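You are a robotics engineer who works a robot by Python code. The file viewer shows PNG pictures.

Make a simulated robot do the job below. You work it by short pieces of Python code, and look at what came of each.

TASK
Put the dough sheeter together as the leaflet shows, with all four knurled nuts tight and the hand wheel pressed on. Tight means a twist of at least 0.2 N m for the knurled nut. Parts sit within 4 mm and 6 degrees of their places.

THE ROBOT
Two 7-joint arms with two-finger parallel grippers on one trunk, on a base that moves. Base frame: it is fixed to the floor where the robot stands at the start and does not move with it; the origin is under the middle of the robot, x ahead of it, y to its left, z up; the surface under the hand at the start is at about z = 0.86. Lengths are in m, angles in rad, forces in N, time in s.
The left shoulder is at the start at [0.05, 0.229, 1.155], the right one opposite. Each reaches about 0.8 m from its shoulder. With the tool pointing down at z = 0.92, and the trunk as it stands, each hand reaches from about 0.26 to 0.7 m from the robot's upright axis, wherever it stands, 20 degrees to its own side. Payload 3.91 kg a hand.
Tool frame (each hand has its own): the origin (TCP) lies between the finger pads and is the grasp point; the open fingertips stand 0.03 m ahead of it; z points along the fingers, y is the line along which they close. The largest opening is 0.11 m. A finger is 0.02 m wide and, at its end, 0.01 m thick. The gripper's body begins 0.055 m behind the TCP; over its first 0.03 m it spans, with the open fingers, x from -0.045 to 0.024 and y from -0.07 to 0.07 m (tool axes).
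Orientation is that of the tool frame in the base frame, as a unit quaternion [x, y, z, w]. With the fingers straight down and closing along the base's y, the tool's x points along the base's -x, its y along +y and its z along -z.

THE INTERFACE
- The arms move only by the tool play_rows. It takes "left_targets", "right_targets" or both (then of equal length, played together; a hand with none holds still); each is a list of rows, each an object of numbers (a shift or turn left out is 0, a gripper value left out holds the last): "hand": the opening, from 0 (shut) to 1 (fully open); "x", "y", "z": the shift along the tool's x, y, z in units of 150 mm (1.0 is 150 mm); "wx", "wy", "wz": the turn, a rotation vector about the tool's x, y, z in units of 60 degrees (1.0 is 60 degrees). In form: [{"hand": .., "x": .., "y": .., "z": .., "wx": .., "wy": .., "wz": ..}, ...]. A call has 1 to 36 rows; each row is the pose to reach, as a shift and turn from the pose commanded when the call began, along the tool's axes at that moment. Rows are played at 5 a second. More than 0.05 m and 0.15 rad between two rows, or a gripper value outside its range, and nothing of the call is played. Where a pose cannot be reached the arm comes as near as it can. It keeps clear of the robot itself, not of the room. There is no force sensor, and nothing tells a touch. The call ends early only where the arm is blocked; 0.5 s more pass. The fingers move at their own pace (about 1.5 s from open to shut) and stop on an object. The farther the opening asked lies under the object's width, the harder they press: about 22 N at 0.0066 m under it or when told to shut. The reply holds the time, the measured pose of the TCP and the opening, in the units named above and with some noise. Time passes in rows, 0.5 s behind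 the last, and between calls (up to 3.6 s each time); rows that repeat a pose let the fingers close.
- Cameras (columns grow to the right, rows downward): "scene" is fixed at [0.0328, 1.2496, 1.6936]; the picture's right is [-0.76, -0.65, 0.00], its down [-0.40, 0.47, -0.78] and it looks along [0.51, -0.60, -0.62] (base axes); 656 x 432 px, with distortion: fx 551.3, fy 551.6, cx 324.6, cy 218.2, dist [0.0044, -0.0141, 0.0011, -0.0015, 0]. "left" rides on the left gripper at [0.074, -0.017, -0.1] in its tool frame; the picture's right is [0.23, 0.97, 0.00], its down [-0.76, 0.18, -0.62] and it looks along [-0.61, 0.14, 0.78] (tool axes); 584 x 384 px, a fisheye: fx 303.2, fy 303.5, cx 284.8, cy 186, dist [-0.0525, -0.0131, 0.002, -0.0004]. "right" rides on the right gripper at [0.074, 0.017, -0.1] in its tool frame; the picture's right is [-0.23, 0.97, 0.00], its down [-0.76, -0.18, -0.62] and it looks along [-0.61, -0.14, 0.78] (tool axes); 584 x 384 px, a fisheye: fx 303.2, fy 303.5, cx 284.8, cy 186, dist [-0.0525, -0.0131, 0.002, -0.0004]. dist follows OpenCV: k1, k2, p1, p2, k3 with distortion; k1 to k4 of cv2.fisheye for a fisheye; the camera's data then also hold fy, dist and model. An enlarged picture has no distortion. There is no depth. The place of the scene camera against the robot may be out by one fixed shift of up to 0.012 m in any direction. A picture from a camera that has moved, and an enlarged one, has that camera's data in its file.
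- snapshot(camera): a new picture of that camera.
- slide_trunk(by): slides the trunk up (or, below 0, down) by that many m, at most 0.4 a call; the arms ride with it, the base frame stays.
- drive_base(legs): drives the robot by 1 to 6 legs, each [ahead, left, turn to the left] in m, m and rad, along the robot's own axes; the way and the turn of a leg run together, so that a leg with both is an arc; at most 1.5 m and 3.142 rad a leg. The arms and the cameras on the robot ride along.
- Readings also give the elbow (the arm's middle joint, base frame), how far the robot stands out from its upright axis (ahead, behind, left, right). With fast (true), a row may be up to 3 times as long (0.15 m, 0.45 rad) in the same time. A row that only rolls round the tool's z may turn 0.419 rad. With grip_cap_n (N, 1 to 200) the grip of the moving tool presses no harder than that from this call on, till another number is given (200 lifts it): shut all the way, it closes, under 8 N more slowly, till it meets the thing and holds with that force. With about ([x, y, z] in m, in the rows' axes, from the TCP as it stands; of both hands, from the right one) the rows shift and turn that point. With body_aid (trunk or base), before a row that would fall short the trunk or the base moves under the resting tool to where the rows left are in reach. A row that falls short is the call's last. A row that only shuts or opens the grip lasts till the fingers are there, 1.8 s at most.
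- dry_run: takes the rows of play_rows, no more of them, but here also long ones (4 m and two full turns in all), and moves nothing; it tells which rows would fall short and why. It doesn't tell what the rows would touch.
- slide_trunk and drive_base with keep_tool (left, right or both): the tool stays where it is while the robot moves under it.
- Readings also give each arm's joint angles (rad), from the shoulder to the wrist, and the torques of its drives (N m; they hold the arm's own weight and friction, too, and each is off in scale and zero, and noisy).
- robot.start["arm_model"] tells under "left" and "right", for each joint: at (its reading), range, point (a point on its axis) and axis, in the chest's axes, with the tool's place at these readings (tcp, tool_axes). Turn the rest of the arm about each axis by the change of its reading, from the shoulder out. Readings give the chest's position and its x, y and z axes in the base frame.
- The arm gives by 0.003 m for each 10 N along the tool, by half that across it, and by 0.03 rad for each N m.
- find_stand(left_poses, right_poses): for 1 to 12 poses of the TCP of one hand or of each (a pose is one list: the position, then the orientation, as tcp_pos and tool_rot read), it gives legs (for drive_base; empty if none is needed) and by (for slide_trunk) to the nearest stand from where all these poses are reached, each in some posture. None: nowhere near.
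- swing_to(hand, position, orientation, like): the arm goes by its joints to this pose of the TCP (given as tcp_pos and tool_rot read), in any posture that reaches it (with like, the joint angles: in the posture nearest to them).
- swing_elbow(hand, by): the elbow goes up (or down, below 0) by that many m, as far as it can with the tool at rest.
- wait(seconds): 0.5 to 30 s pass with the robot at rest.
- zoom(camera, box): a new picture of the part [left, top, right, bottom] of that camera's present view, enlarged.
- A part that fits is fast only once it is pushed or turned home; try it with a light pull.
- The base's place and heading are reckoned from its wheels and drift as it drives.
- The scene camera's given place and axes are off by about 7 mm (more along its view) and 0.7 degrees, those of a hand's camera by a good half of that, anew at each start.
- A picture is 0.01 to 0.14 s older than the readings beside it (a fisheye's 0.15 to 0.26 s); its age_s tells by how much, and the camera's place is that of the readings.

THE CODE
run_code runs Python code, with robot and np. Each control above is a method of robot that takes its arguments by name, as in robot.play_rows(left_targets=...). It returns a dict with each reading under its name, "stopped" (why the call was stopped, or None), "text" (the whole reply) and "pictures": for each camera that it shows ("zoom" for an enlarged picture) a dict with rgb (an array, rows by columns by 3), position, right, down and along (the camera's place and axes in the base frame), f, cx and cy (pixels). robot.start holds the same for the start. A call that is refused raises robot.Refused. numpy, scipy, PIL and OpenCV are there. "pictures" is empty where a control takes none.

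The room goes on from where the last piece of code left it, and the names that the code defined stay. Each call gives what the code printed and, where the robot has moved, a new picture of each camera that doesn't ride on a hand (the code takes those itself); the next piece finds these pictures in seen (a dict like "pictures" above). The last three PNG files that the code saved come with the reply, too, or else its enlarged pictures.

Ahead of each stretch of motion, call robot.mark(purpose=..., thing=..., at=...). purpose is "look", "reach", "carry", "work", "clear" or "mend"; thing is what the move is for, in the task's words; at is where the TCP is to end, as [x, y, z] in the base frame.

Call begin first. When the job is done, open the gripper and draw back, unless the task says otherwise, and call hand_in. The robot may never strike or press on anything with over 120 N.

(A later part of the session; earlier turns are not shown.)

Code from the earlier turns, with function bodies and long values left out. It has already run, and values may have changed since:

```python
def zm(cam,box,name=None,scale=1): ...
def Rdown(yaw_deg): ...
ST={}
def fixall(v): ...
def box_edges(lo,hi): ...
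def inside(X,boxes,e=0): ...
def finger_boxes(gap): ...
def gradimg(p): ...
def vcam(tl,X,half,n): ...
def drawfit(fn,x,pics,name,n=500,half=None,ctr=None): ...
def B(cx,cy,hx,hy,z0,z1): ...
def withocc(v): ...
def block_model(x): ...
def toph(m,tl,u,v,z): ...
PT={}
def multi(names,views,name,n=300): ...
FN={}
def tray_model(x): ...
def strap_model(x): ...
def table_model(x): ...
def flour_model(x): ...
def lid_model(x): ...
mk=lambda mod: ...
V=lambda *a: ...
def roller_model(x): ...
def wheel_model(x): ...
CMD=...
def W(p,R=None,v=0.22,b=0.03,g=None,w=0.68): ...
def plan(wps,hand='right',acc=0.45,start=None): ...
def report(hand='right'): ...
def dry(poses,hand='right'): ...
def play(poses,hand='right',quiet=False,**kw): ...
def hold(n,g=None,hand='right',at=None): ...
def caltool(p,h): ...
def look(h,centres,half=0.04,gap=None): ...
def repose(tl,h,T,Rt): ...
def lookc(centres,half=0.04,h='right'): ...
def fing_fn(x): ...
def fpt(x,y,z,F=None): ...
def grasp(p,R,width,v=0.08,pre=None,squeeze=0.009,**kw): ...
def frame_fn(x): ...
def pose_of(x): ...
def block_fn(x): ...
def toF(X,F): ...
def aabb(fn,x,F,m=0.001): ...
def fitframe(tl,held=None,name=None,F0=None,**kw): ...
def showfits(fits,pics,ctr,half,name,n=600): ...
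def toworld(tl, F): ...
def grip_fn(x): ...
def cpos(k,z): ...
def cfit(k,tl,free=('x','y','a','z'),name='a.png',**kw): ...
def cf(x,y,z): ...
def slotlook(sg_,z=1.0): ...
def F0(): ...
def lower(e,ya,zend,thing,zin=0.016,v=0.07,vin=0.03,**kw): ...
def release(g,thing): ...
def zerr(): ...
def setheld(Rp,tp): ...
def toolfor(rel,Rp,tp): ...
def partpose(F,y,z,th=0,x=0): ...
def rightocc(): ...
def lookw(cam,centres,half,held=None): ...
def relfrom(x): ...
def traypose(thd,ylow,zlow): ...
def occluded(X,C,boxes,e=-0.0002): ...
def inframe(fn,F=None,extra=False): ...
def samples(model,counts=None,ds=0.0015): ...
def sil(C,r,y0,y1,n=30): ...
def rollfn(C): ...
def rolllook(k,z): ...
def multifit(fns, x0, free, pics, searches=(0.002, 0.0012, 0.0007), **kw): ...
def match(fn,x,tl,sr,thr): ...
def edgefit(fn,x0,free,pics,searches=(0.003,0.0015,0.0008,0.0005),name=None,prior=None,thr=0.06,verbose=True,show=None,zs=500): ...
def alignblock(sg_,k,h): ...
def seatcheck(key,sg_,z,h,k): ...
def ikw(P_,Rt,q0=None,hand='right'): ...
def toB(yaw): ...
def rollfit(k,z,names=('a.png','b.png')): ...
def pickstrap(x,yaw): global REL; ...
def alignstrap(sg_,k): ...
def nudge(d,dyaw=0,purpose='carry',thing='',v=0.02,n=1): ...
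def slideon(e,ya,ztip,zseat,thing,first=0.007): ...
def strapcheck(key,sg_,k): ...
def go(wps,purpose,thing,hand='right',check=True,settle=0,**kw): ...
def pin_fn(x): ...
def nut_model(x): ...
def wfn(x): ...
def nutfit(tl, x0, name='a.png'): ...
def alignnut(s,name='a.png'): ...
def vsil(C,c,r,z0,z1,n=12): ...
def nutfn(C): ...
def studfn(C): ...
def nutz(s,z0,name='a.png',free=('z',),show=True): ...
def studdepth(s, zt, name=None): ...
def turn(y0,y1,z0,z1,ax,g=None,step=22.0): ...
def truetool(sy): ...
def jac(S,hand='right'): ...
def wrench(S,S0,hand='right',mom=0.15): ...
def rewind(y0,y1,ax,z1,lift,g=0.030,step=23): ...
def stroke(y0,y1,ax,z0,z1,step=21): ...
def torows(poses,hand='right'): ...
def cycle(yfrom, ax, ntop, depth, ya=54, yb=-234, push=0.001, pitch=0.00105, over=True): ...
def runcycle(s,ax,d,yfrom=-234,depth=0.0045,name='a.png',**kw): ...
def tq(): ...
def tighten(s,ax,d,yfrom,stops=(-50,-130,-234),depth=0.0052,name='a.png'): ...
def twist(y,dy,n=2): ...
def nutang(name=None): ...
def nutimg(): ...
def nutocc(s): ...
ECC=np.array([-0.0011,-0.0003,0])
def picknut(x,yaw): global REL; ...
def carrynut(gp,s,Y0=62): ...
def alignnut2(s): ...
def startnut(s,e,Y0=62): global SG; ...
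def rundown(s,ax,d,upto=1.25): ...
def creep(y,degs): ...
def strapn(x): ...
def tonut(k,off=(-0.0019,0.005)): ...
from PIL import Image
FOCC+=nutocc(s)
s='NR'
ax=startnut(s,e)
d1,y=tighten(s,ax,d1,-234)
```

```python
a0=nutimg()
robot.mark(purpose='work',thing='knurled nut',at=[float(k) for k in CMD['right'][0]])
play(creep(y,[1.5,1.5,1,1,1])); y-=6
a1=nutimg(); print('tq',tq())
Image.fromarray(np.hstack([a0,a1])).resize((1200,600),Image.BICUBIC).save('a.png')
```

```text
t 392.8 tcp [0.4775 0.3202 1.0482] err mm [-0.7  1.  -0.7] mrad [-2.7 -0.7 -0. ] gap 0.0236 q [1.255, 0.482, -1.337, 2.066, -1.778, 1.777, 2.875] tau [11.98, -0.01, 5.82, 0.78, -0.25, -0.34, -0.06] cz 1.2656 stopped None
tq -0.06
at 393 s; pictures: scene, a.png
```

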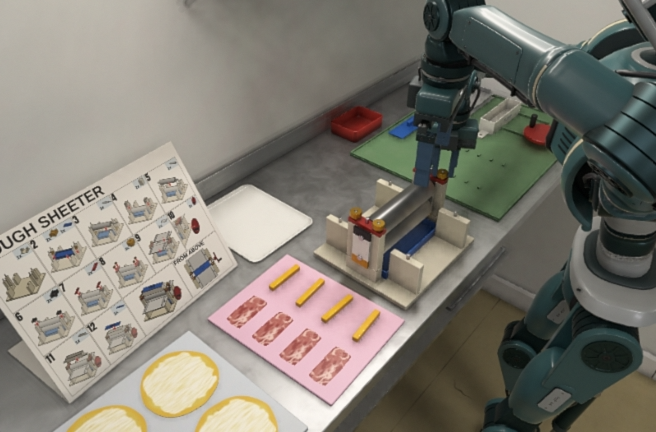

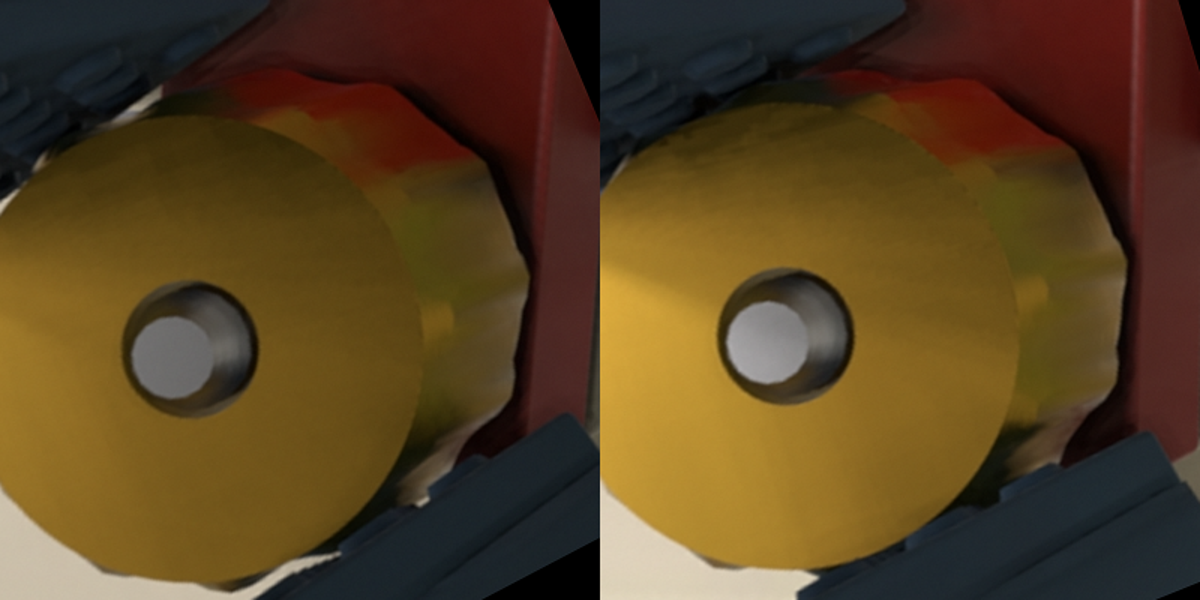

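```python
p0,R0_,_=CMD['right']
robot.mark(purpose='work',thing='knurled nut',at=[float(k) for k in p0])
ps=[(p0,R0_,0.030)]+[(p0,Rdown(k),0.030) for k in (-232,-212,-196,-190)]+[(p0,Rdown(-190),0.015)]
play(ps+[(p0,Rdown(-190-k),0.015) for k in (3,6,9,11,12)],quiet=True); y=-202
out=[(y,tq(),ST['right_finger_gap'])]; b0=nutimg()
while tq()<0.16 and y>-232:
    play(creep(y,[2,2,1,1]),quiet=True); y-=6; out.append((y,tq(),ST['right_finger_gap']))
print(out); report('right'); b1=nutimg()
Image.fromarray(np.hstack([b0,b1])).resize((1200,600),Image.BICUBIC).save('a.png')
```

```text
[(-202, -0.1, 0.023), (-208, 0.14, 0.0226), (-214, 0.25, 0.0229)]
t 398.5 tcp [0.4777 0.3199 1.0502] err mm [-0.5  0.7  1.3] mrad [-5.7  1.8 19.5] gap 0.0229 q [1.276, 0.485, -1.358, 2.065, -1.765, 1.761, 2.403] tau [11.78, -0.19, 5.77, 0.8, -0.14, -0.5, 0.25] cz 1.2656 stopped None
at 398 s; pictures: scene, a.png
```

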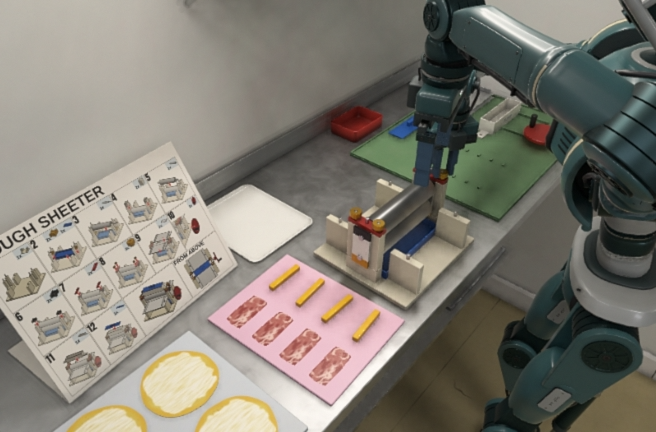

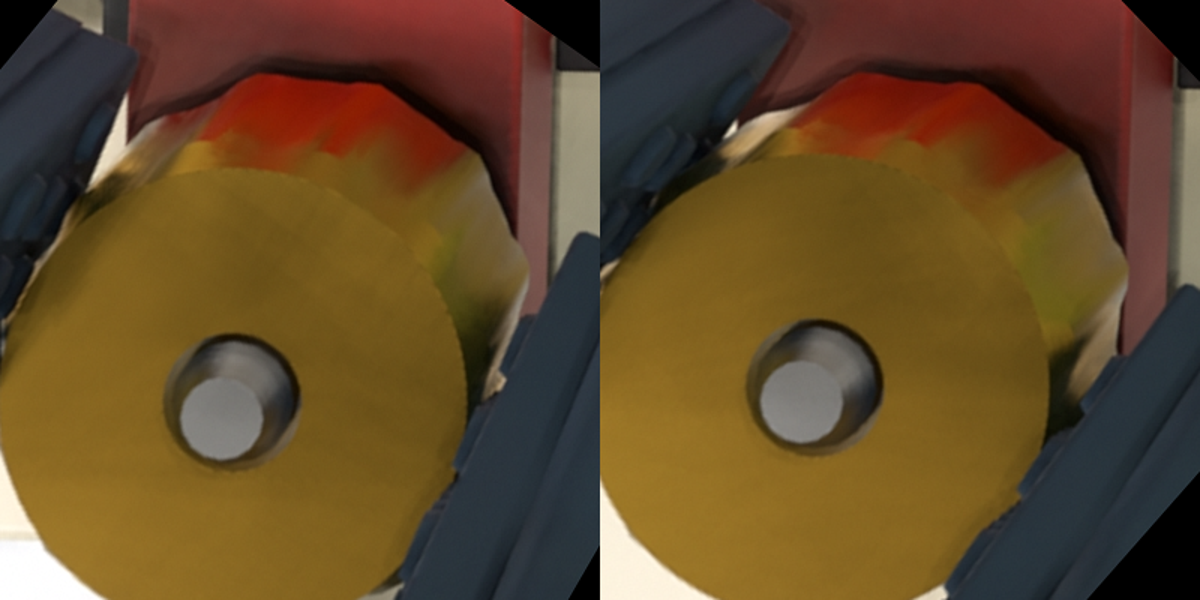

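```python
FOCC+=nutocc('NR')
zm('scene',[140,150,240,250],'a.png'); zm('scene',[130,200,230,310],'b.png'); zm('scene',[10,290,150,400],'c.png')
```

```text
at 398 s; pictures: a.png, b.png, c.png
```

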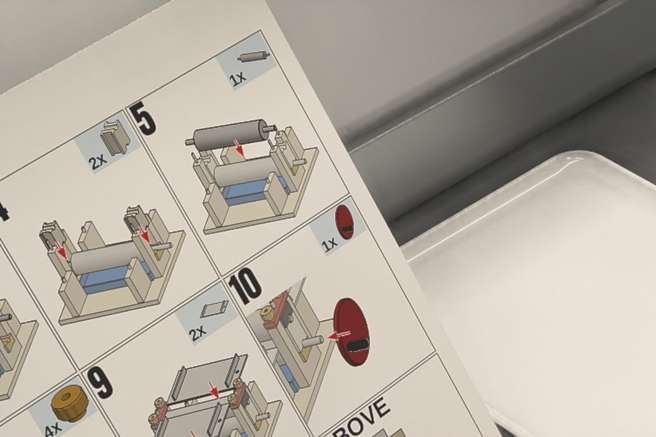

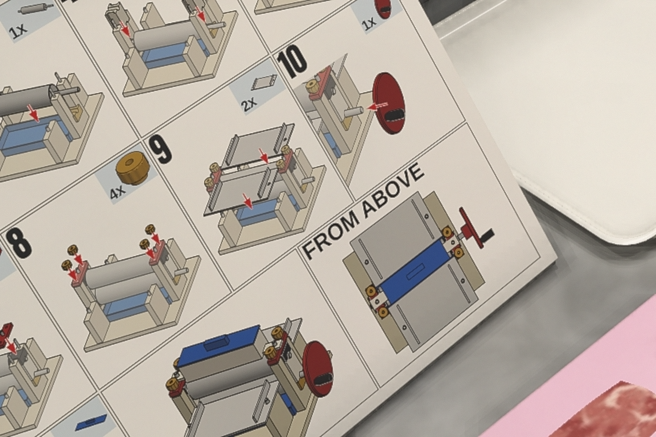

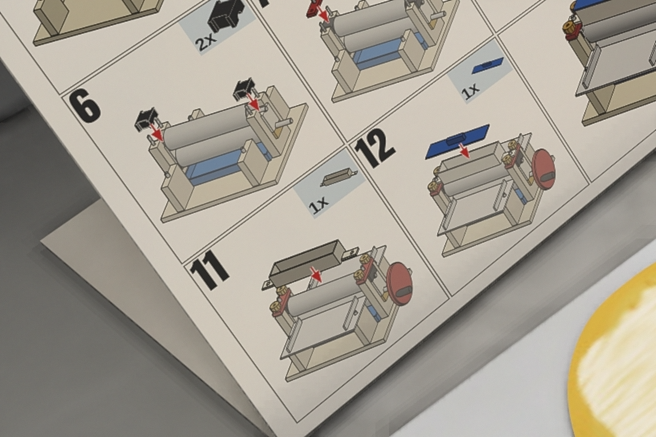

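```python
print(list(FN.keys())); print(PT['table1']); print(PT['wheel']); print({k:PT[k] for k in PT if k in('box','flour','lid','hopper')})
zm('scene',[170,235,225,290],'a.png'); zm('scene',[140,212,185,257],'b.png')
```

```text
['tray', 'strapA', 'strapB', 'table1', 'table2', 'flour', 'lid', 'rollL', 'rollU', 'wheel', 'nut', 'n1', 'n2', 'n3', 'n4']
{'x': np.float64(0.7425070844279569), 'y': np.float64(-0.2982529667094096), 'a': np.float64(-0.0040099666144748514), 'z': np.float64(0.8837983958425909), 'hx': np.float64(0.06032877612251068), 'hy': np.float64(0.10497880132550275), 'h': 0.003, 'ro': np.float64(-0.0006051088194990215), 'ry': np.float64(0.08050792867088187), 'rx': np.float64(0.05258206444756979), 'rt': 0.0015, 'rh': np.float64(0.01722438434357888), 'ho': np.float64(-0.0002045251354135846), 'hs': np.float64(0.09264119373172984), 'r': np.float64(0.004430653418732188)}
{'x': 0.448, 'y': -0.232, 'a': -0.2, 'z': 0.865, 'r': 0.055, 'zt': 0.028, 'zb': 0.02, 'ko': 0.04, 'kz': 0.06, 'kr': 0.008}
{'flour': {'x': np.float64(0.5958879445544091), 'y': np.float64(-0.2634952250758201), 'a': np.float64(-0.010894268167913832), 'z': 0.866, 'hx': np.float64(0.02408736666292484), 'hy': np.float64(0.0892562249955956), 'h': np.float64(0.04332470326507226), 'w': 0.002, 'tl': np.float64(0.1317998003796753), 'tw': np.float64(0.012049937564760036), 'th': np.float64(0.0034035488869950253), 'hs': np.float64(0.11758279794937541), 'r': np.float64(0.004735710062278052)}, 'lid': {'x': np.float64(0.787304913503664), 'y': np.float64(-0.0629547372741627), 'a': np.float64(0.007846654212056789), 'z': np.float64(0.8700611980144235), 'hx': np.float64(0.026007334274304142), 'hy': np.float64(0.09235928450009806), 'h': 0.002, 'kx': np.float64(0.006206997557525546), 'ky': np.float64(0.02357708024660743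), 'kh': np.float64(0.01669470506173932)}}
at 398 s; pictures: a.png, b.png
```

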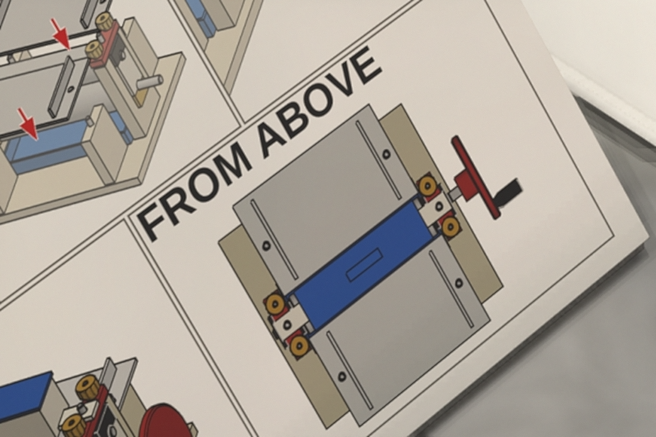

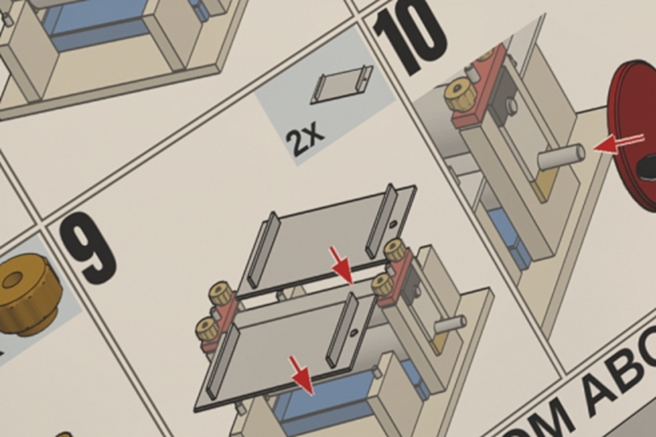

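```python
for nm,P_,yw in [('t1 hover',[0.7205,-0.2138,0.955],-180),('t1',[0.7205,-0.2138,0.918],-180),('t2',[0.7205,-0.2138,0.899],-180),('near',fpt(-0.0685,-0.0805,0.982),0),('far',fpt(0.1085,-0.0805,0.982),0),('mid',[0.56,0.05,1.05],-90)]:
    r=robot.dry_run(right_targets=torows([(np.array(P_),Rdown(yw),0.02)],'right')) if nm[0]=='t' else None
    print(nm,ikw(P_,Rdown(yw),q0=[1.4,1.0,-1.7,1.3,-1.4,1.3,-2-np.radians(yw)]), r['text'][:300] if r else '')
```

```text
t1 hover (array([ 1.21,  1.21, -1.48,  0.83, -1.49,  1.3 , -0.11]), np.float64(0.0), array([ 0.434, -0.164,  1.223])) every row is in reach
t1 (array([ 1.13,  1.15, -1.47,  0.74, -1.46,  1.23, -0.15]), np.float64(0.0), array([ 0.443, -0.153,  1.206])) every row is in reach
t2 (array([ 1.09,  1.11, -1.47,  0.68, -1.44,  1.2 , -0.18]), np.float64(0.0), array([ 0.448, -0.145,  1.195])) every row is in reach
near (array([ 1.5 ,  0.33, -1.82,  2.02, -1.75,  1.36, -1.13]), np.float64(0.0), array([0.547, 0.082, 1.239])) 
far (array([ 1.48,  0.38, -1.74,  1.47, -1.64,  1.36, -1.74]), np.float64(0.0), array([0.547, 0.066, 1.235])) 
mid (array([ 1.42,  1.41, -1.5 ,  2.15, -1.63,  1.52, -0.53]), np.float64(0.0), array([ 0.39 , -0.198,  1.257]))
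at 398 s; pictures: scene
```

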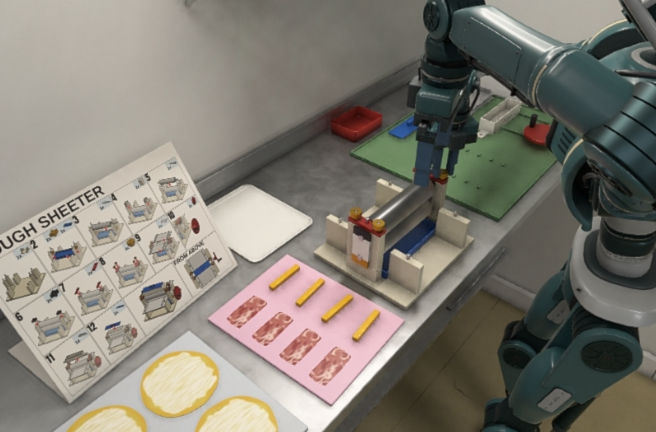

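```python
release(0.030,'knurled nut')
p0=CMD['right'][0]; c=np.array([0.7205,-0.2138,0.952])
go([W([p0[0],p0[1],1.092],v=0.15,b=0.02),W([0.56,0.12,1.08],Rdown(-198),b=0.1),W(c+[-0.01,0.02,0.055],Rdown(-180),b=0.04,g=0.022),W(c,v=0.1)],'reach','feed table',settle=1)
tl=lookc([[0.7425,-0.21,0.89],[0.7425,-0.3,0.885],[0.7425,-0.385,0.885]],0.075)
x0=dict(PT['table1']); x0['x']+=-0.002; x0['y']+=0.004
x=edgefit(FN['table1'],x0,['x','y','a','z'],[tl],prior=dict(z=0.001))
showfits([(FN['table1'],x)],[tl],np.array([0.7425,-0.26,0.885]),0.12,'a.png',900)
showfits([(FN['table1'],x)],[tl],np.array([0.735,-0.21,0.89]),0.04,'b.png',700)
```

```text
t 399.0 tcp [0.478  0.3205 1.0488] err mm [-0.2  1.3 -0.1] mrad [-1.8 -5.7  0.5] gap 0.0301 q [1.276, 0.487, -1.356, 2.07, -1.772, 1.758, 2.424] tau [11.42, 0.69, 5.09, 1.72, 0.14, -0.03, -0.04] cz 1.2656 stopped None
t 403.4 tcp [ 0.7196 -0.2128  0.9519] err mm [-0.9  1.  -0.1] mrad [-4.  2.  4.] gap 0.0223 q [1.117, 1.206, -1.325, 0.84, -1.573, 1.332, -0.094] tau [9.72, 6.99, 3.83, 0.58, 0.16, -0.2, -0.05] cz 1.2644 stopped None
{'x': 0.7397, 'y': -0.2932, 'a': -0.0069, 'z': 0.8849} n 221 med mm 0.19
at 403 s; pictures: scene, a.png, b.png
```

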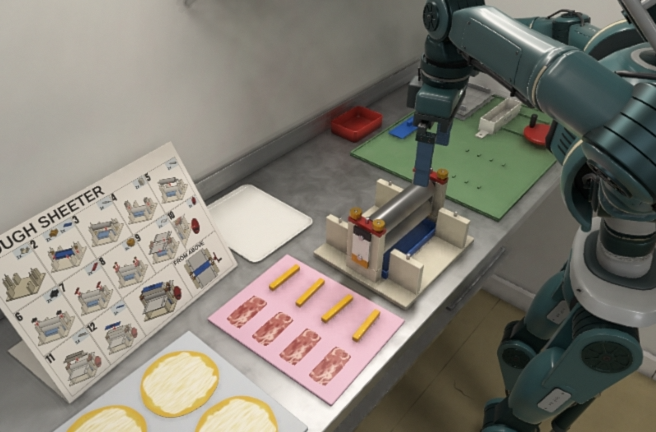

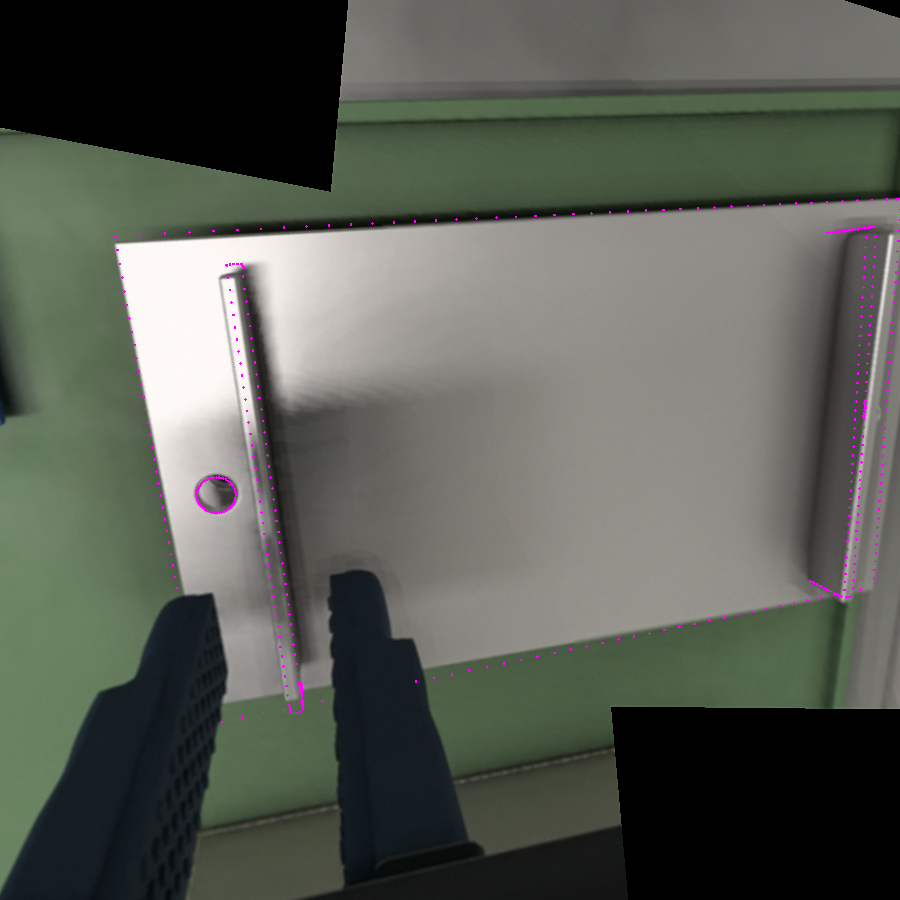

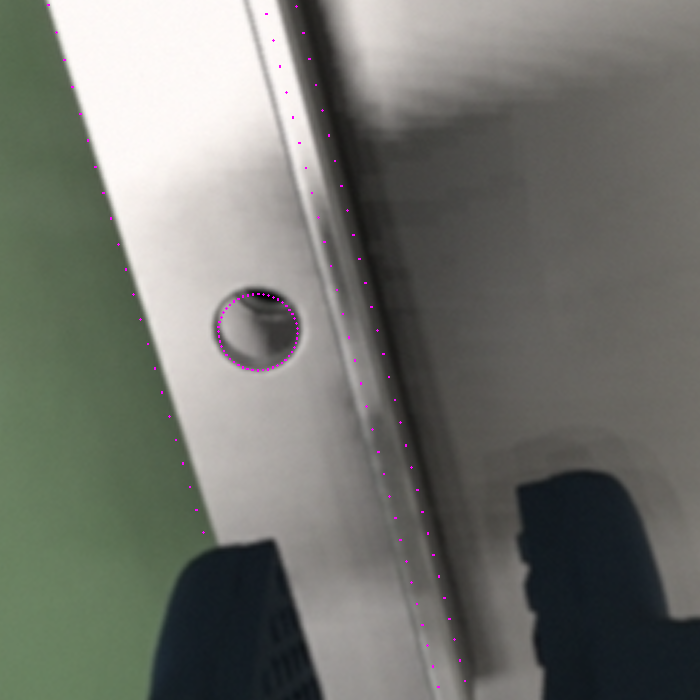

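```python
tl=lookc([[0.7425,-0.21,0.89],[0.70,-0.21,0.89],[0.785,-0.21,0.89]],0.035)+lookc([[0.7425,-0.3,0.885],[0.7425,-0.385,0.885]],0.08)
x1=edgefit(FN['table1'],dict(x,z=0.881),['x','y','a','z'],[tl],searches=(0.004,0.003,0.0015,0.0008,0.0005),thr=0.04)
x2=edgefit(FN['table1'],x1,['x','y','a','z','rx','ry_'] if 0 else ['x','y','a','z','ry','rx','rh','hs','r','hy'],[tl],searches=(0.002,0.0015,0.0008,0.0005),thr=0.04)
showfits([(FN['table1'],x1)],[tl],np.array([0.7425,-0.26,0.885]),0.13,'a.png',1000)
showfits([(FN['table1'],x1)],[tl],np.array([0.735,-0.21,0.89]),0.04,'b.png',700)
```

```text
{'x': 0.7395, 'y': -0.2921, 'a': -0.0008, 'z': 0.8797} n 265 med mm 0.08
{'x': 0.7395, 'y': -0.2915, 'a': -0.0001, 'z': 0.8811, 'ry': 0.0798, 'rx': 0.0524, 'rh': 0.016, 'hs': 0.0916, 'r': 0.0051, 'hy': 0.1036} n 284 med mm 0.07
at 403 s; pictures: a.png, b.png
```

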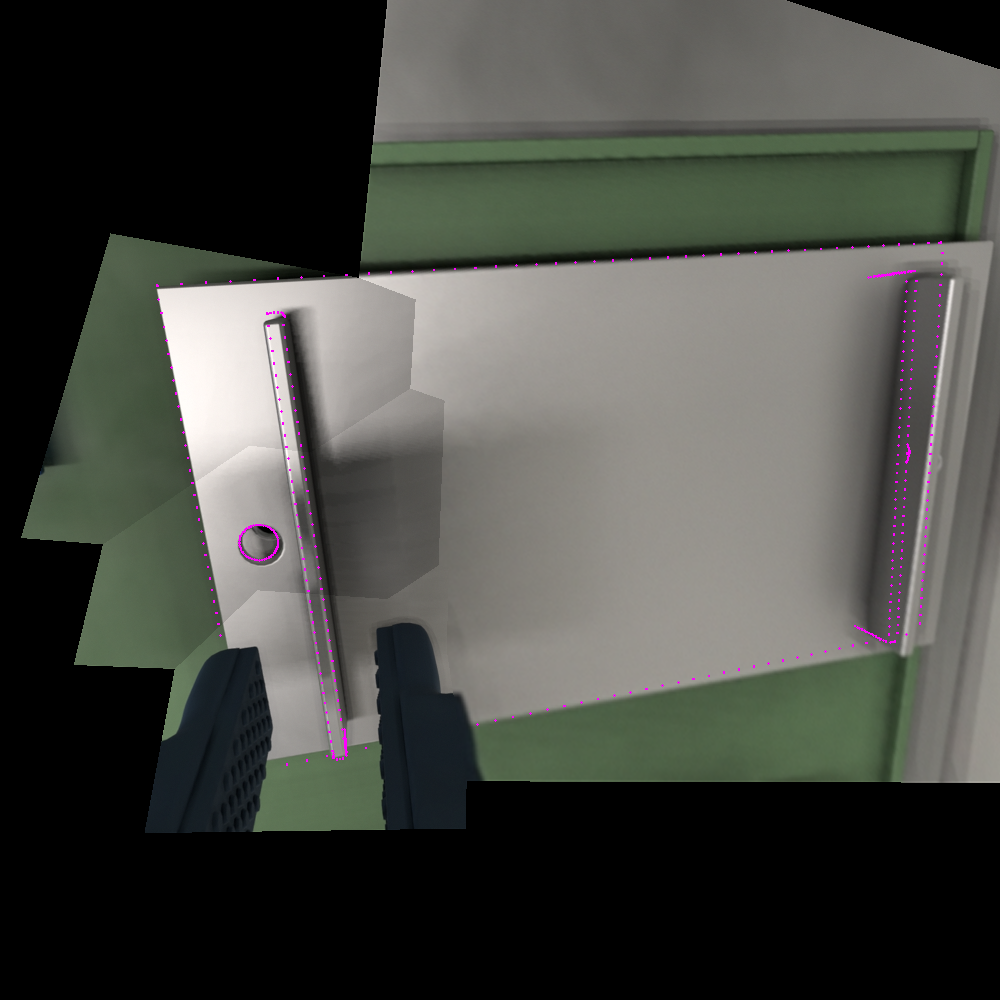

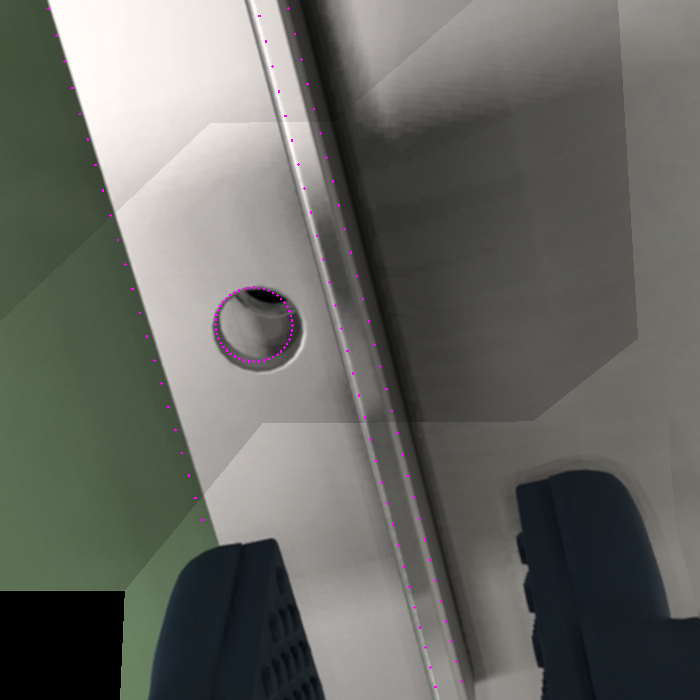

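```python
def tab_fn(x):
    m=dict(boxes=[B(0,0,x['hx'],x['hy'],0,x['h'])]+[B(0,s*x['ly'],x['lx'],x['lt'],x['h'],x['lh']) for s in(1,-1)],circles=[((0,s*x['hs'],x['h']),x['r'],2) for s in(1,-1)])
    return (m,*pose_of(x))
TB=dict(x=0.7397,y=-0.2935,a=-0.004,z=0.8838,rx=0,ry=0,hx=0.0603,hy=0.105,h=0.003,ly=0.0805,lx=0.0526,lt=0.0015,lh=0.0172,hs=0.0926,r=0.0047)
x1=edgefit(tab_fn,TB,['x','y','a','z'],[tl],searches=(0.004,0.003,0.0015,0.0008,0.0005),thr=0.04)
x2=edgefit(tab_fn,x1,['x','y','a','z','rx','ly','lx','lh','hs','r','hy'],[tl],searches=(0.002,0.0015,0.0008,0.0005),thr=0.04,prior=dict(rx=0.003))
showfits([(tab_fn,x2)],[tl],np.array([0.7425,-0.26,0.885]),0.13,'a.png',1000)
showfits([(tab_fn,x2)],[tl],np.array([0.735,-0.21,0.89]),0.04,'b.png',700)
```

```text
{'x': 0.7391, 'y': -0.293, 'a': 0.0003, 'z': 0.8846} n 403 med mm 0.15
{'x': 0.7393, 'y': -0.2929, 'a': -0.0022, 'z': 0.8854, 'rx': 0.0036, 'ly': 0.0802, 'lx': 0.0529, 'lh': 0.0171, 'hs': 0.0927, 'r': 0.0052, 'hy': 0.1046} n 405 med mm 0.06
at 403 s; pictures: a.png, b.png
```

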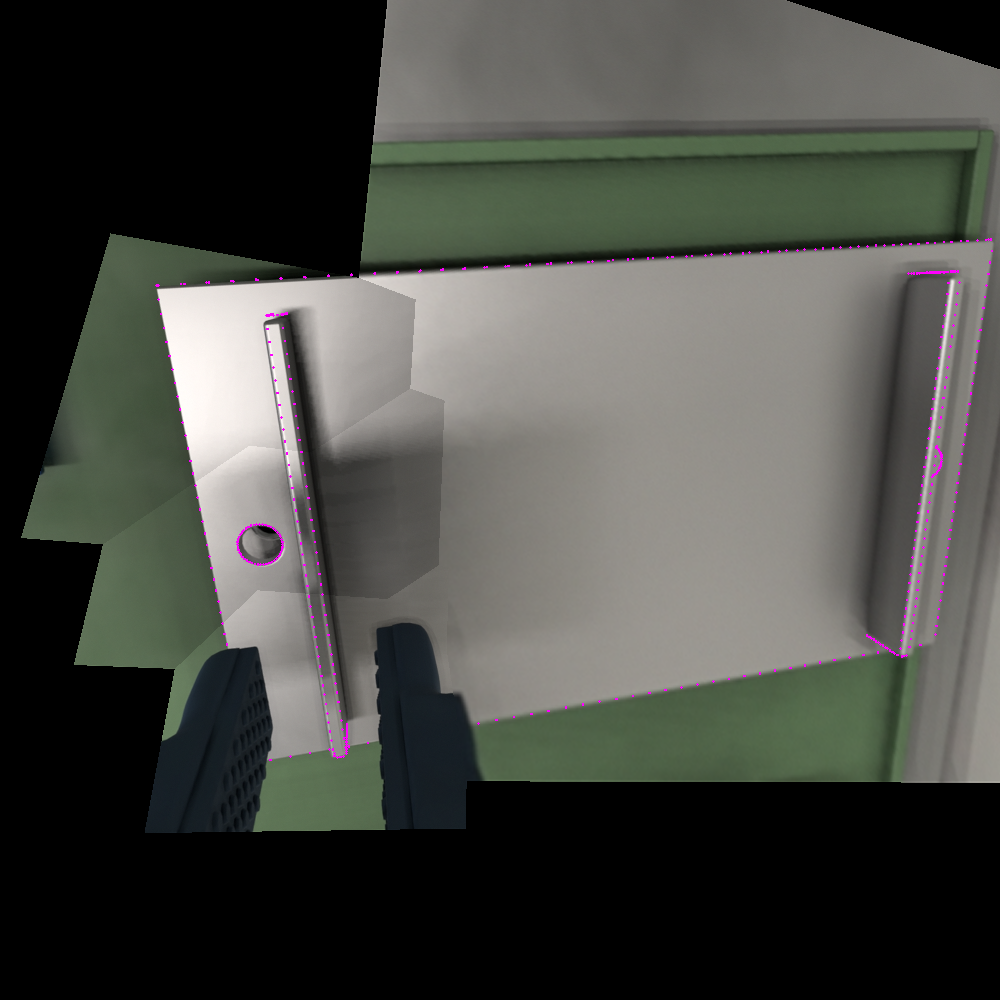

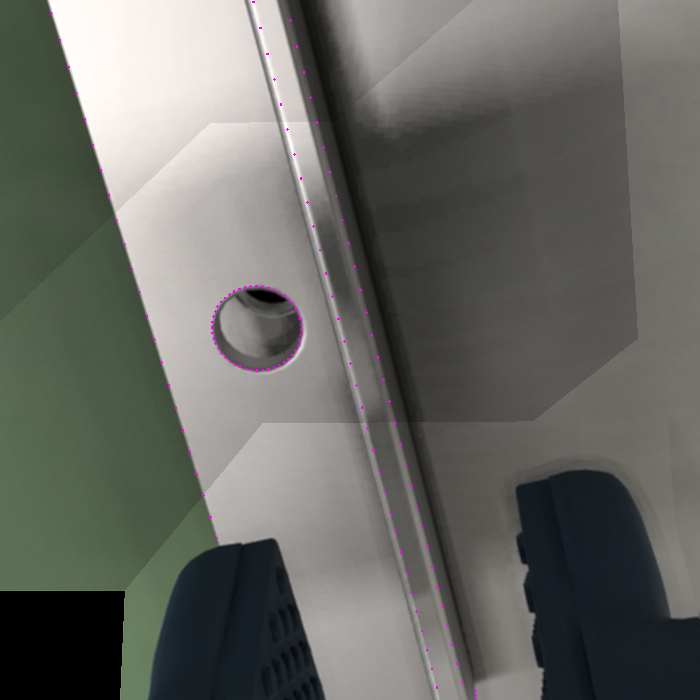

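```python
TB.update(ly=0.0803,lx=0.0527,hs=0.0926,r=0.0052,hy=0.1046)
TV1=tl
gp=np.array([0.7393-0.018,-0.2127-0.0003,0.9195])-Rdown(-180)@ECC*[1,0,0]
go([W(gp+[0,0,0.018],v=0.08,b=0.008),W(gp,v=0.05)],'reach','feed table',settle=1)
tl=lookc([[0.7425,-0.21,0.89],[0.72,-0.21,0.89],[0.785,-0.21,0.89]],0.035)+lookc([[0.7425,-0.3,0.885],[0.7425,-0.385,0.885]],0.08)
x3=edgefit(tab_fn,dict(TB,x=0.7393,y=-0.2929,z=0.8845),['x','y','a','z','hx','rx'],[tl,TV1],searches=(0.002,0.0015,0.0008,0.0005),thr=0.04,prior=dict(rx=0.003))
x4=edgefit(tab_fn,x3,['x','y','a','z'],[tl],searches=(0.002,0.0015,0.0008,0.0005),thr=0.04)
showfits([(tab_fn,x4)],[tl],np.array([0.74,-0.215,0.89]),0.06,'a.png',900)
```

```text
t 404.4 tcp [ 0.7228 -0.2117  0.9208] err mm [0.4 1.3 1.3] mrad [-4. -0.  4.] gap 0.0223 q [1.065, 1.145, -1.326, 0.744, -1.55, 1.272, -0.136] tau [8.67, 6.11, 2.95, 0.0, 0.23, -0.16, -0.11] cz 1.2645 stopped None
{'x': 0.7391, 'y': -0.2928, 'a': -0.0015, 'z': 0.8851, 'hx': 0.0602, 'rx': 0.001} n 748 med mm 0.16
{'x': 0.739, 'y': -0.2929, 'a': -0.0034, 'z': 0.8849} n 375 med mm 0.13
at 404 s; pictures: scene, a.png
```

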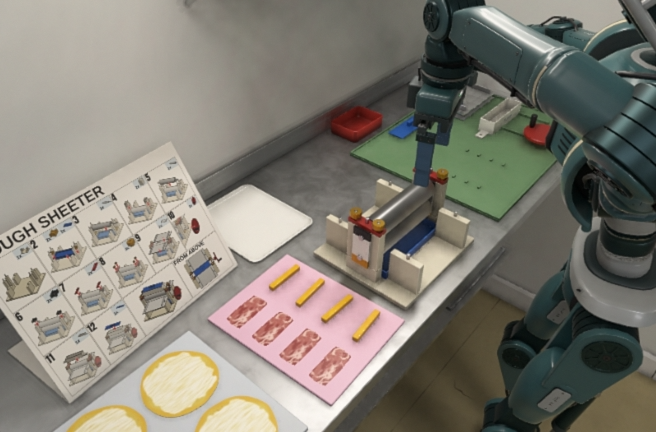

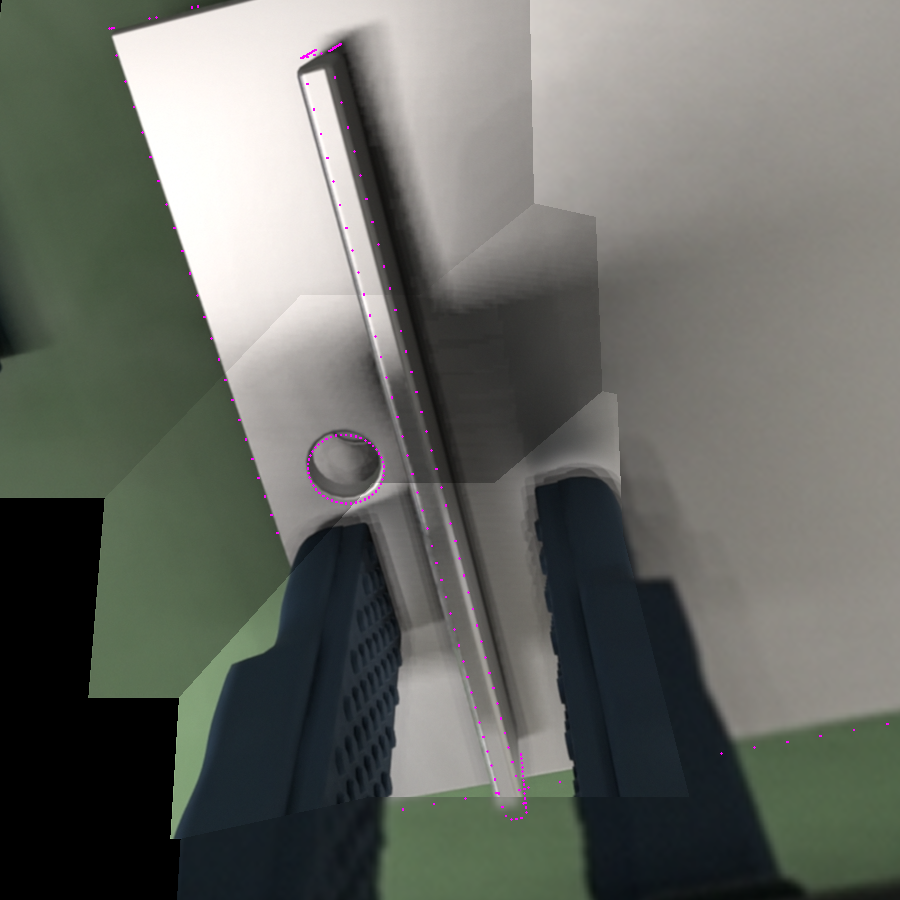

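```python
TV2=tl
x3=edgefit(tab_fn,dict(TB,x=0.7393,y=-0.2929,z=0.8845,hx=0.0591,lx=0.0512,hs=0.0924),['x','y','a','z','hx','lx','ly','lh','hy','r','rx','ry'],[TV2,TV1],searches=(0.0012,0.0008,0.0005,0.0004),thr=0.04,prior=dict(rx=0.002,ry=0.002))
showfits([(tab_fn,x3)],[TV2],np.array([0.74,-0.215,0.89]),0.06,'a.png',900)
showfits([(tab_fn,x3)],[TV1],np.array([0.7425,-0.26,0.885]),0.13,'b.png',1000)
```

```text
{'x': 0.7403, 'y': -0.2927, 'a': -0.0023, 'z': 0.8853, 'hx': 0.0589, 'lx': 0.0505, 'ly': 0.0799, 'lh': 0.0175, 'hy': 0.1045, 'r': 0.0051, 'rx': 0.0007, 'ry': -0.0021} n 726 med mm 0.07
at 404 s; pictures: a.png, b.png
```

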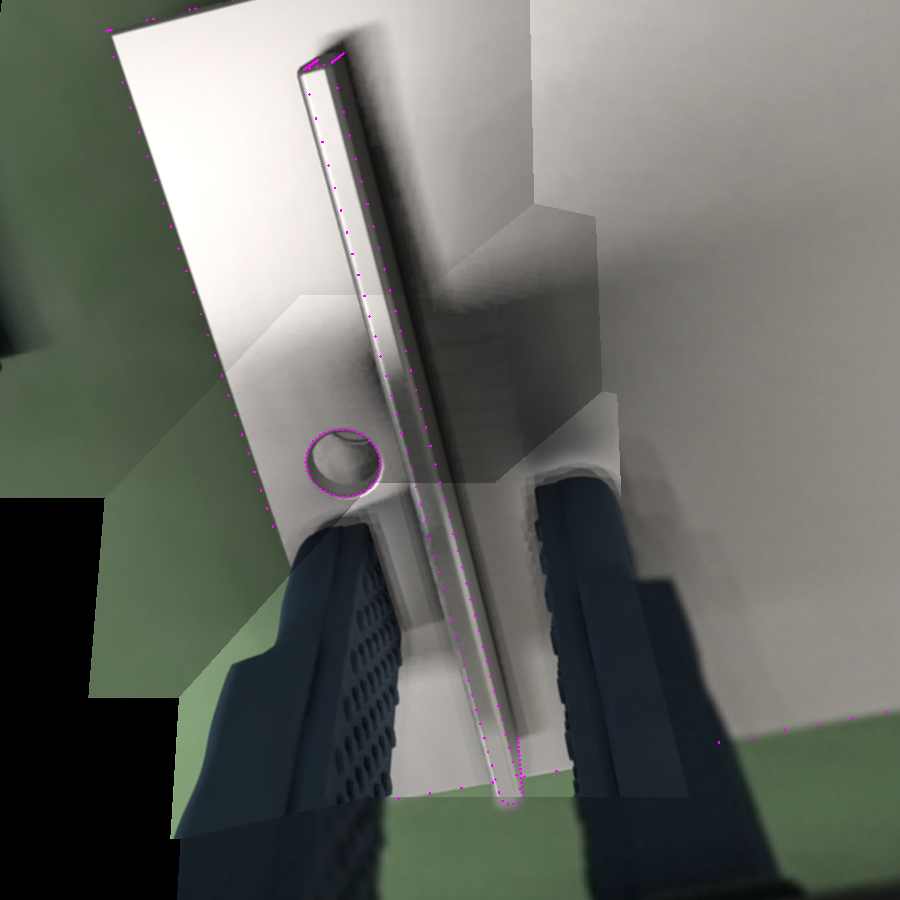

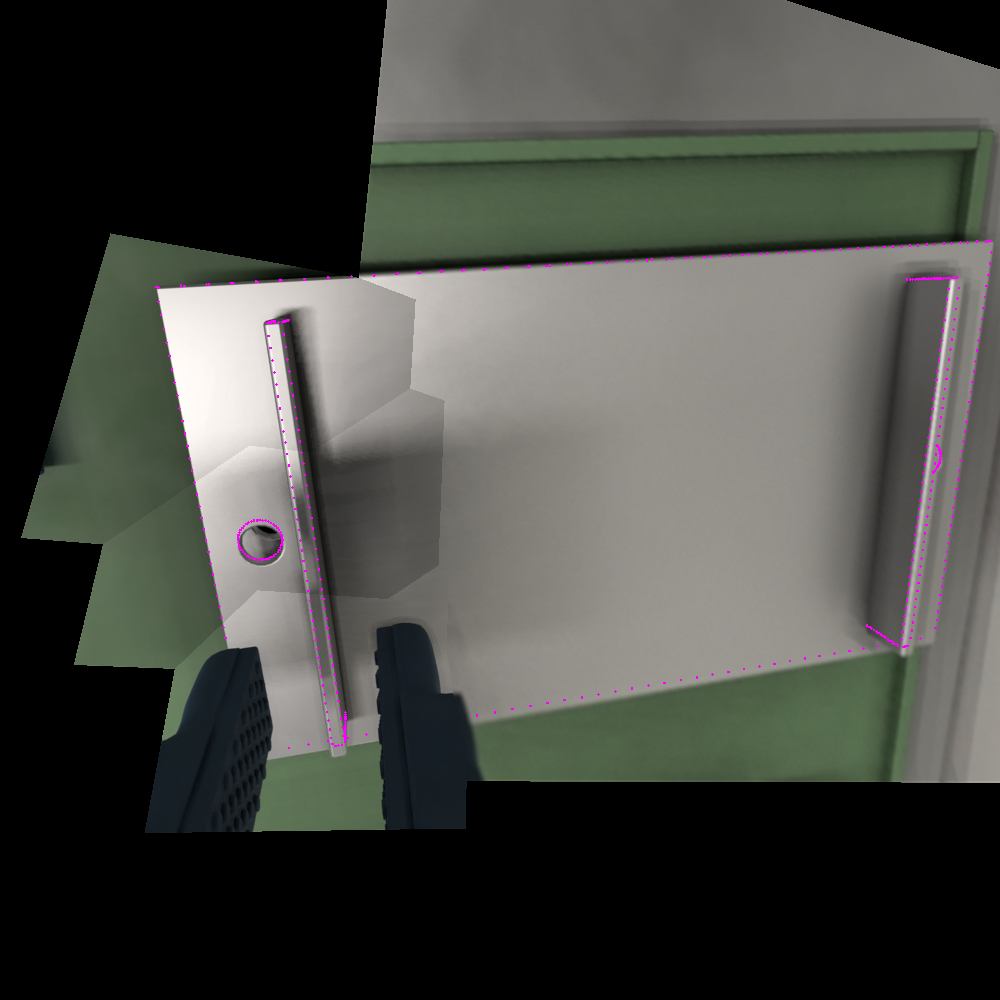

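```python
robot.mark(purpose='reach',thing='feed table',at=[float(k) for k in CMD['right'][0]])
play(hold(1,0.010))
TV3=lookc([[0.7425,-0.21,0.89],[0.72,-0.21,0.89],[0.785,-0.21,0.89]],0.035)+lookc([[0.7425,-0.3,0.885],[0.7425,-0.385,0.885]],0.08)
xs=edgefit(tab_fn,dict(x3,x=0.7393,z=0.8845,hx=0.0597,lx=0.052,rx=0,ry=0),['x','y','a','z','hx','lx','ly','lh','hy','r','rx','ry'],[TV1],searches=(0.0015,0.0008,0.0005,0.0004),thr=0.04,prior=dict(rx=0.002,ry=0.002))
for tv in (TV2,TV3):
    xx=edgefit(tab_fn,dict(xs,z=0.8835),['x','y','a','z','rx'],[tv],searches=(0.002,0.0015,0.0008,0.0005,0.0004),thr=0.04,prior=dict(rx=0.002))
showfits([(tab_fn,xx)],[TV3],np.array([0.74,-0.215,0.89]),0.06,'a.png',900)
```

```text
t 405.3 tcp [ 0.7229 -0.2122  0.9207] err mm [0.5 0.8 1.2] mrad [0. 0. 2.] gap 0.01 q [1.063, 1.145, -1.323, 0.738, -1.545, 1.272, -0.143] tau [8.92, 7.01, 2.86, 0.13, 0.04, -0.23, -0.09] cz 1.2644 stopped None
{'x': 0.7393, 'y': -0.2925, 'a': -0.0024, 'z': 0.8857, 'hx': 0.0602, 'lx': 0.0515, 'ly': 0.0797, 'lh': 0.0174, 'hy': 0.1043, 'r': 0.0052, 'rx': 0.0008, 'ry': -0.0016} n 411 med mm 0.04
{'x': 0.739, 'y': -0.2921, 'a': -0.0027, 'z': 0.8824, 'rx': 0.0013} n 395 med mm 0.04
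{'x': 0.7391, 'y': -0.2928, 'a': -0.0027, 'z': 0.8837, 'rx': 0.0007} n 289 med mm 0.10
at 405 s; pictures: scene, a.png
```

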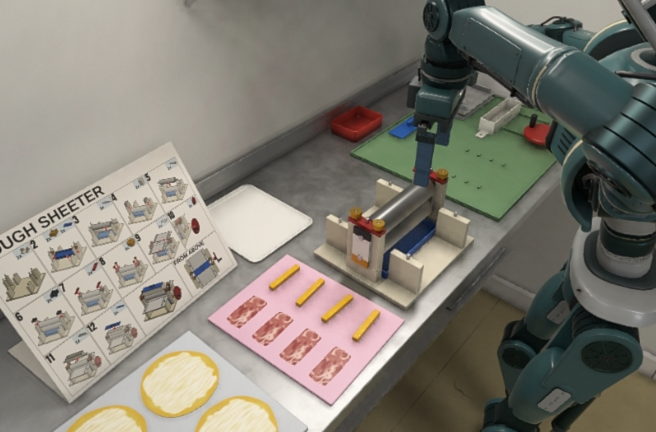

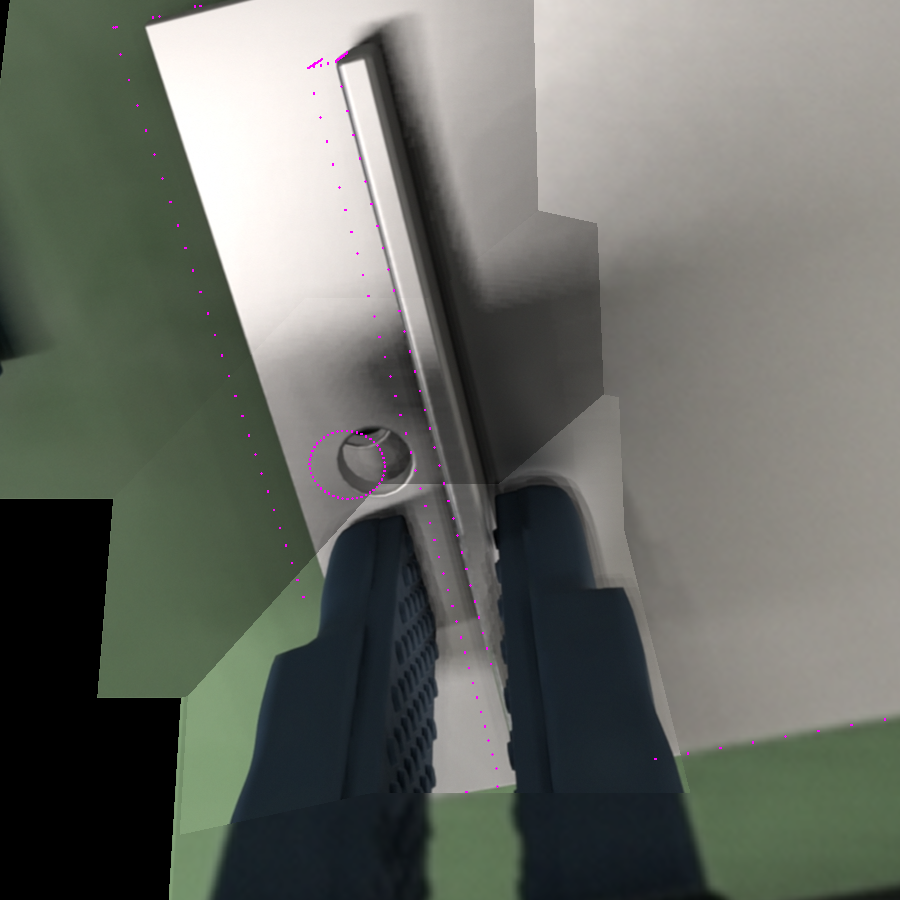

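```python
xx=edgefit(tab_fn,dict(xs,y=-0.2968,z=0.8835),['x','y','a','z','rx'],[TV3],searches=(0.002,0.0015,0.0008,0.0005,0.0004),thr=0.04,prior=dict(rx=0.004))
def fing_fn(x):
    g=ST['right_finger_gap']; b=[((-0.01,s0,0.0),(0.01,s1,x['tip'])) for s0,s1 in((g/2,g/2+0.01),(-g/2-0.01,-g/2))]
    return dict(boxes=b,circles=[]),CMD['right'][1],CMD['right'][0]
tt=[{k:v for k,v in p.items() if k!='occ'} for p in TV3]
showfits([(tab_fn,xx),(fing_fn,dict(tip=0.030))],[tt],np.array([0.728,-0.213,0.892]),0.025,'a.png',900)
```

```text
{'x': 0.7391, 'y': -0.2966, 'a': -0.0023, 'z': 0.8834, 'rx': 0.0027} n 344 med mm 0.07
at 405 s; pictures: a.png
```

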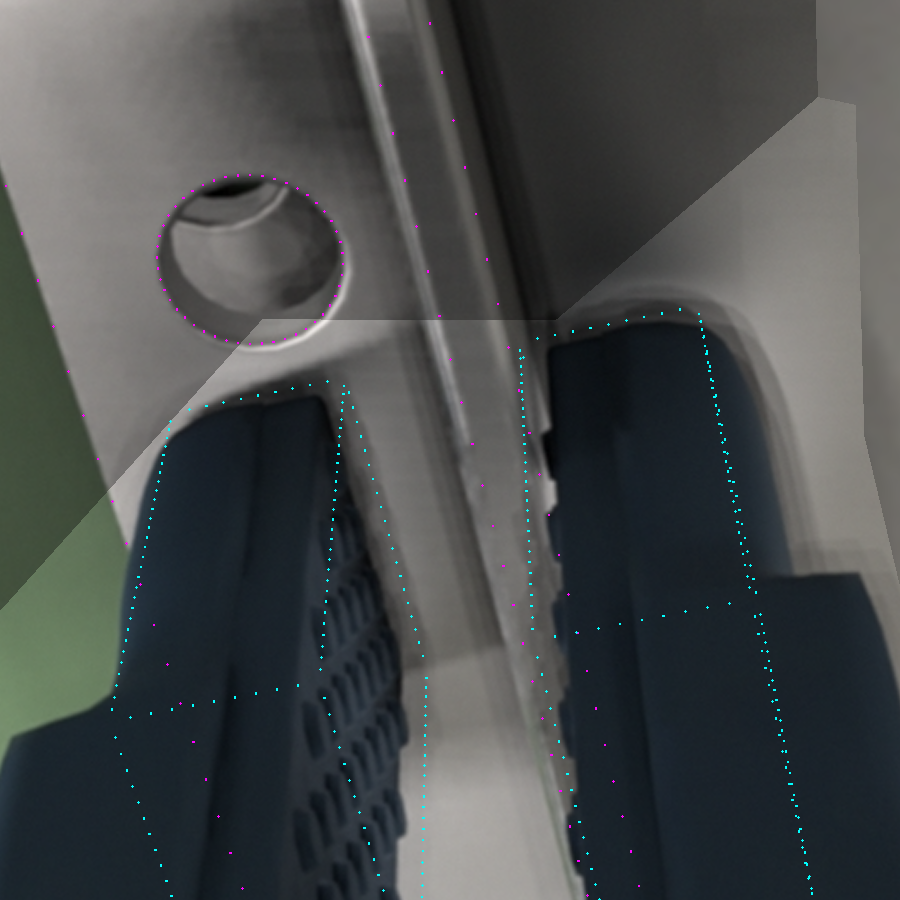

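```python
TB.update({k:xs[k] for k in('hx','lx','ly','lh','hy','r','hs')})
p0,R0_,g0=CMD['right']; gp=p0+[0,0,0.0006]
robot.mark(purpose='reach',thing='feed table',at=[float(k) for k in gp])
play([(gp,R0_,0.010),(gp,R0_,0.0),(gp,R0_,0.0)]); S0=dict(ST)
go([W(gp+[0,0,0.03],v=0.04)],'carry','feed table',settle=1)
print('wrench',np.round(wrench(ST,S0),2))
def tabtiles():
    p0,R0_,_=CMD['right']; f=lambda a,b:p0+R0_@np.array([a,b,0.031])
    return lookc([f(0.02,0),f(0.0,0),f(0.06,0)],0.035)+lookc([f(0.02,0.085),f(0.02,0.17)],0.085)
tl=tabtiles()
xh=edgefit(tab_fn,dict(xx,y=-0.2928,z=0.8834+0.030),['x','y','a','z','rx','ry'],[tl],searches=(0.006,0.004,0.002,0.0015,0.0008,0.0005,0.0004),thr=0.04)
showfits([(tab_fn,xh)],[tl],np.array([0.7425,-0.25,0.91]),0.12,'a.png',1000)
```

```text
t 406.3 tcp [ 0.7227 -0.2121  0.9207] err mm [0.3 0.9 0.6] mrad [0. 0. 2.] gap 0.0036 q [1.065, 1.145, -1.325, 0.74, -1.546, 1.274, -0.141] tau [9.03, 6.5, 2.83, 0.66, 0.27, -0.27, -0.06] cz 1.2644 stopped None
t 407.7 tcp [ 0.7226 -0.2137  0.9505] err mm [ 0.2 -0.7  0.4] mrad [4. 2. 2.] gap 0.0036 q [1.114, 1.192, -1.314, 0.808, -1.566, 1.335, -0.113] tau [11.37, 6.8, 4.44, 0.04, -0.05, -0.12, -0.14] cz 1.2644 stopped None
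wrench [-0.04 -0.47  6.44 -0.16  0.13  0.08]
{'x': 0.7396, 'y': -0.2924, 'a': 0.0051, 'z': 0.9121, 'rx': 0.0213, 'ry': 0.0103} n 343 med mm 0.08
at 408 s; pictures: scene, a.png
```

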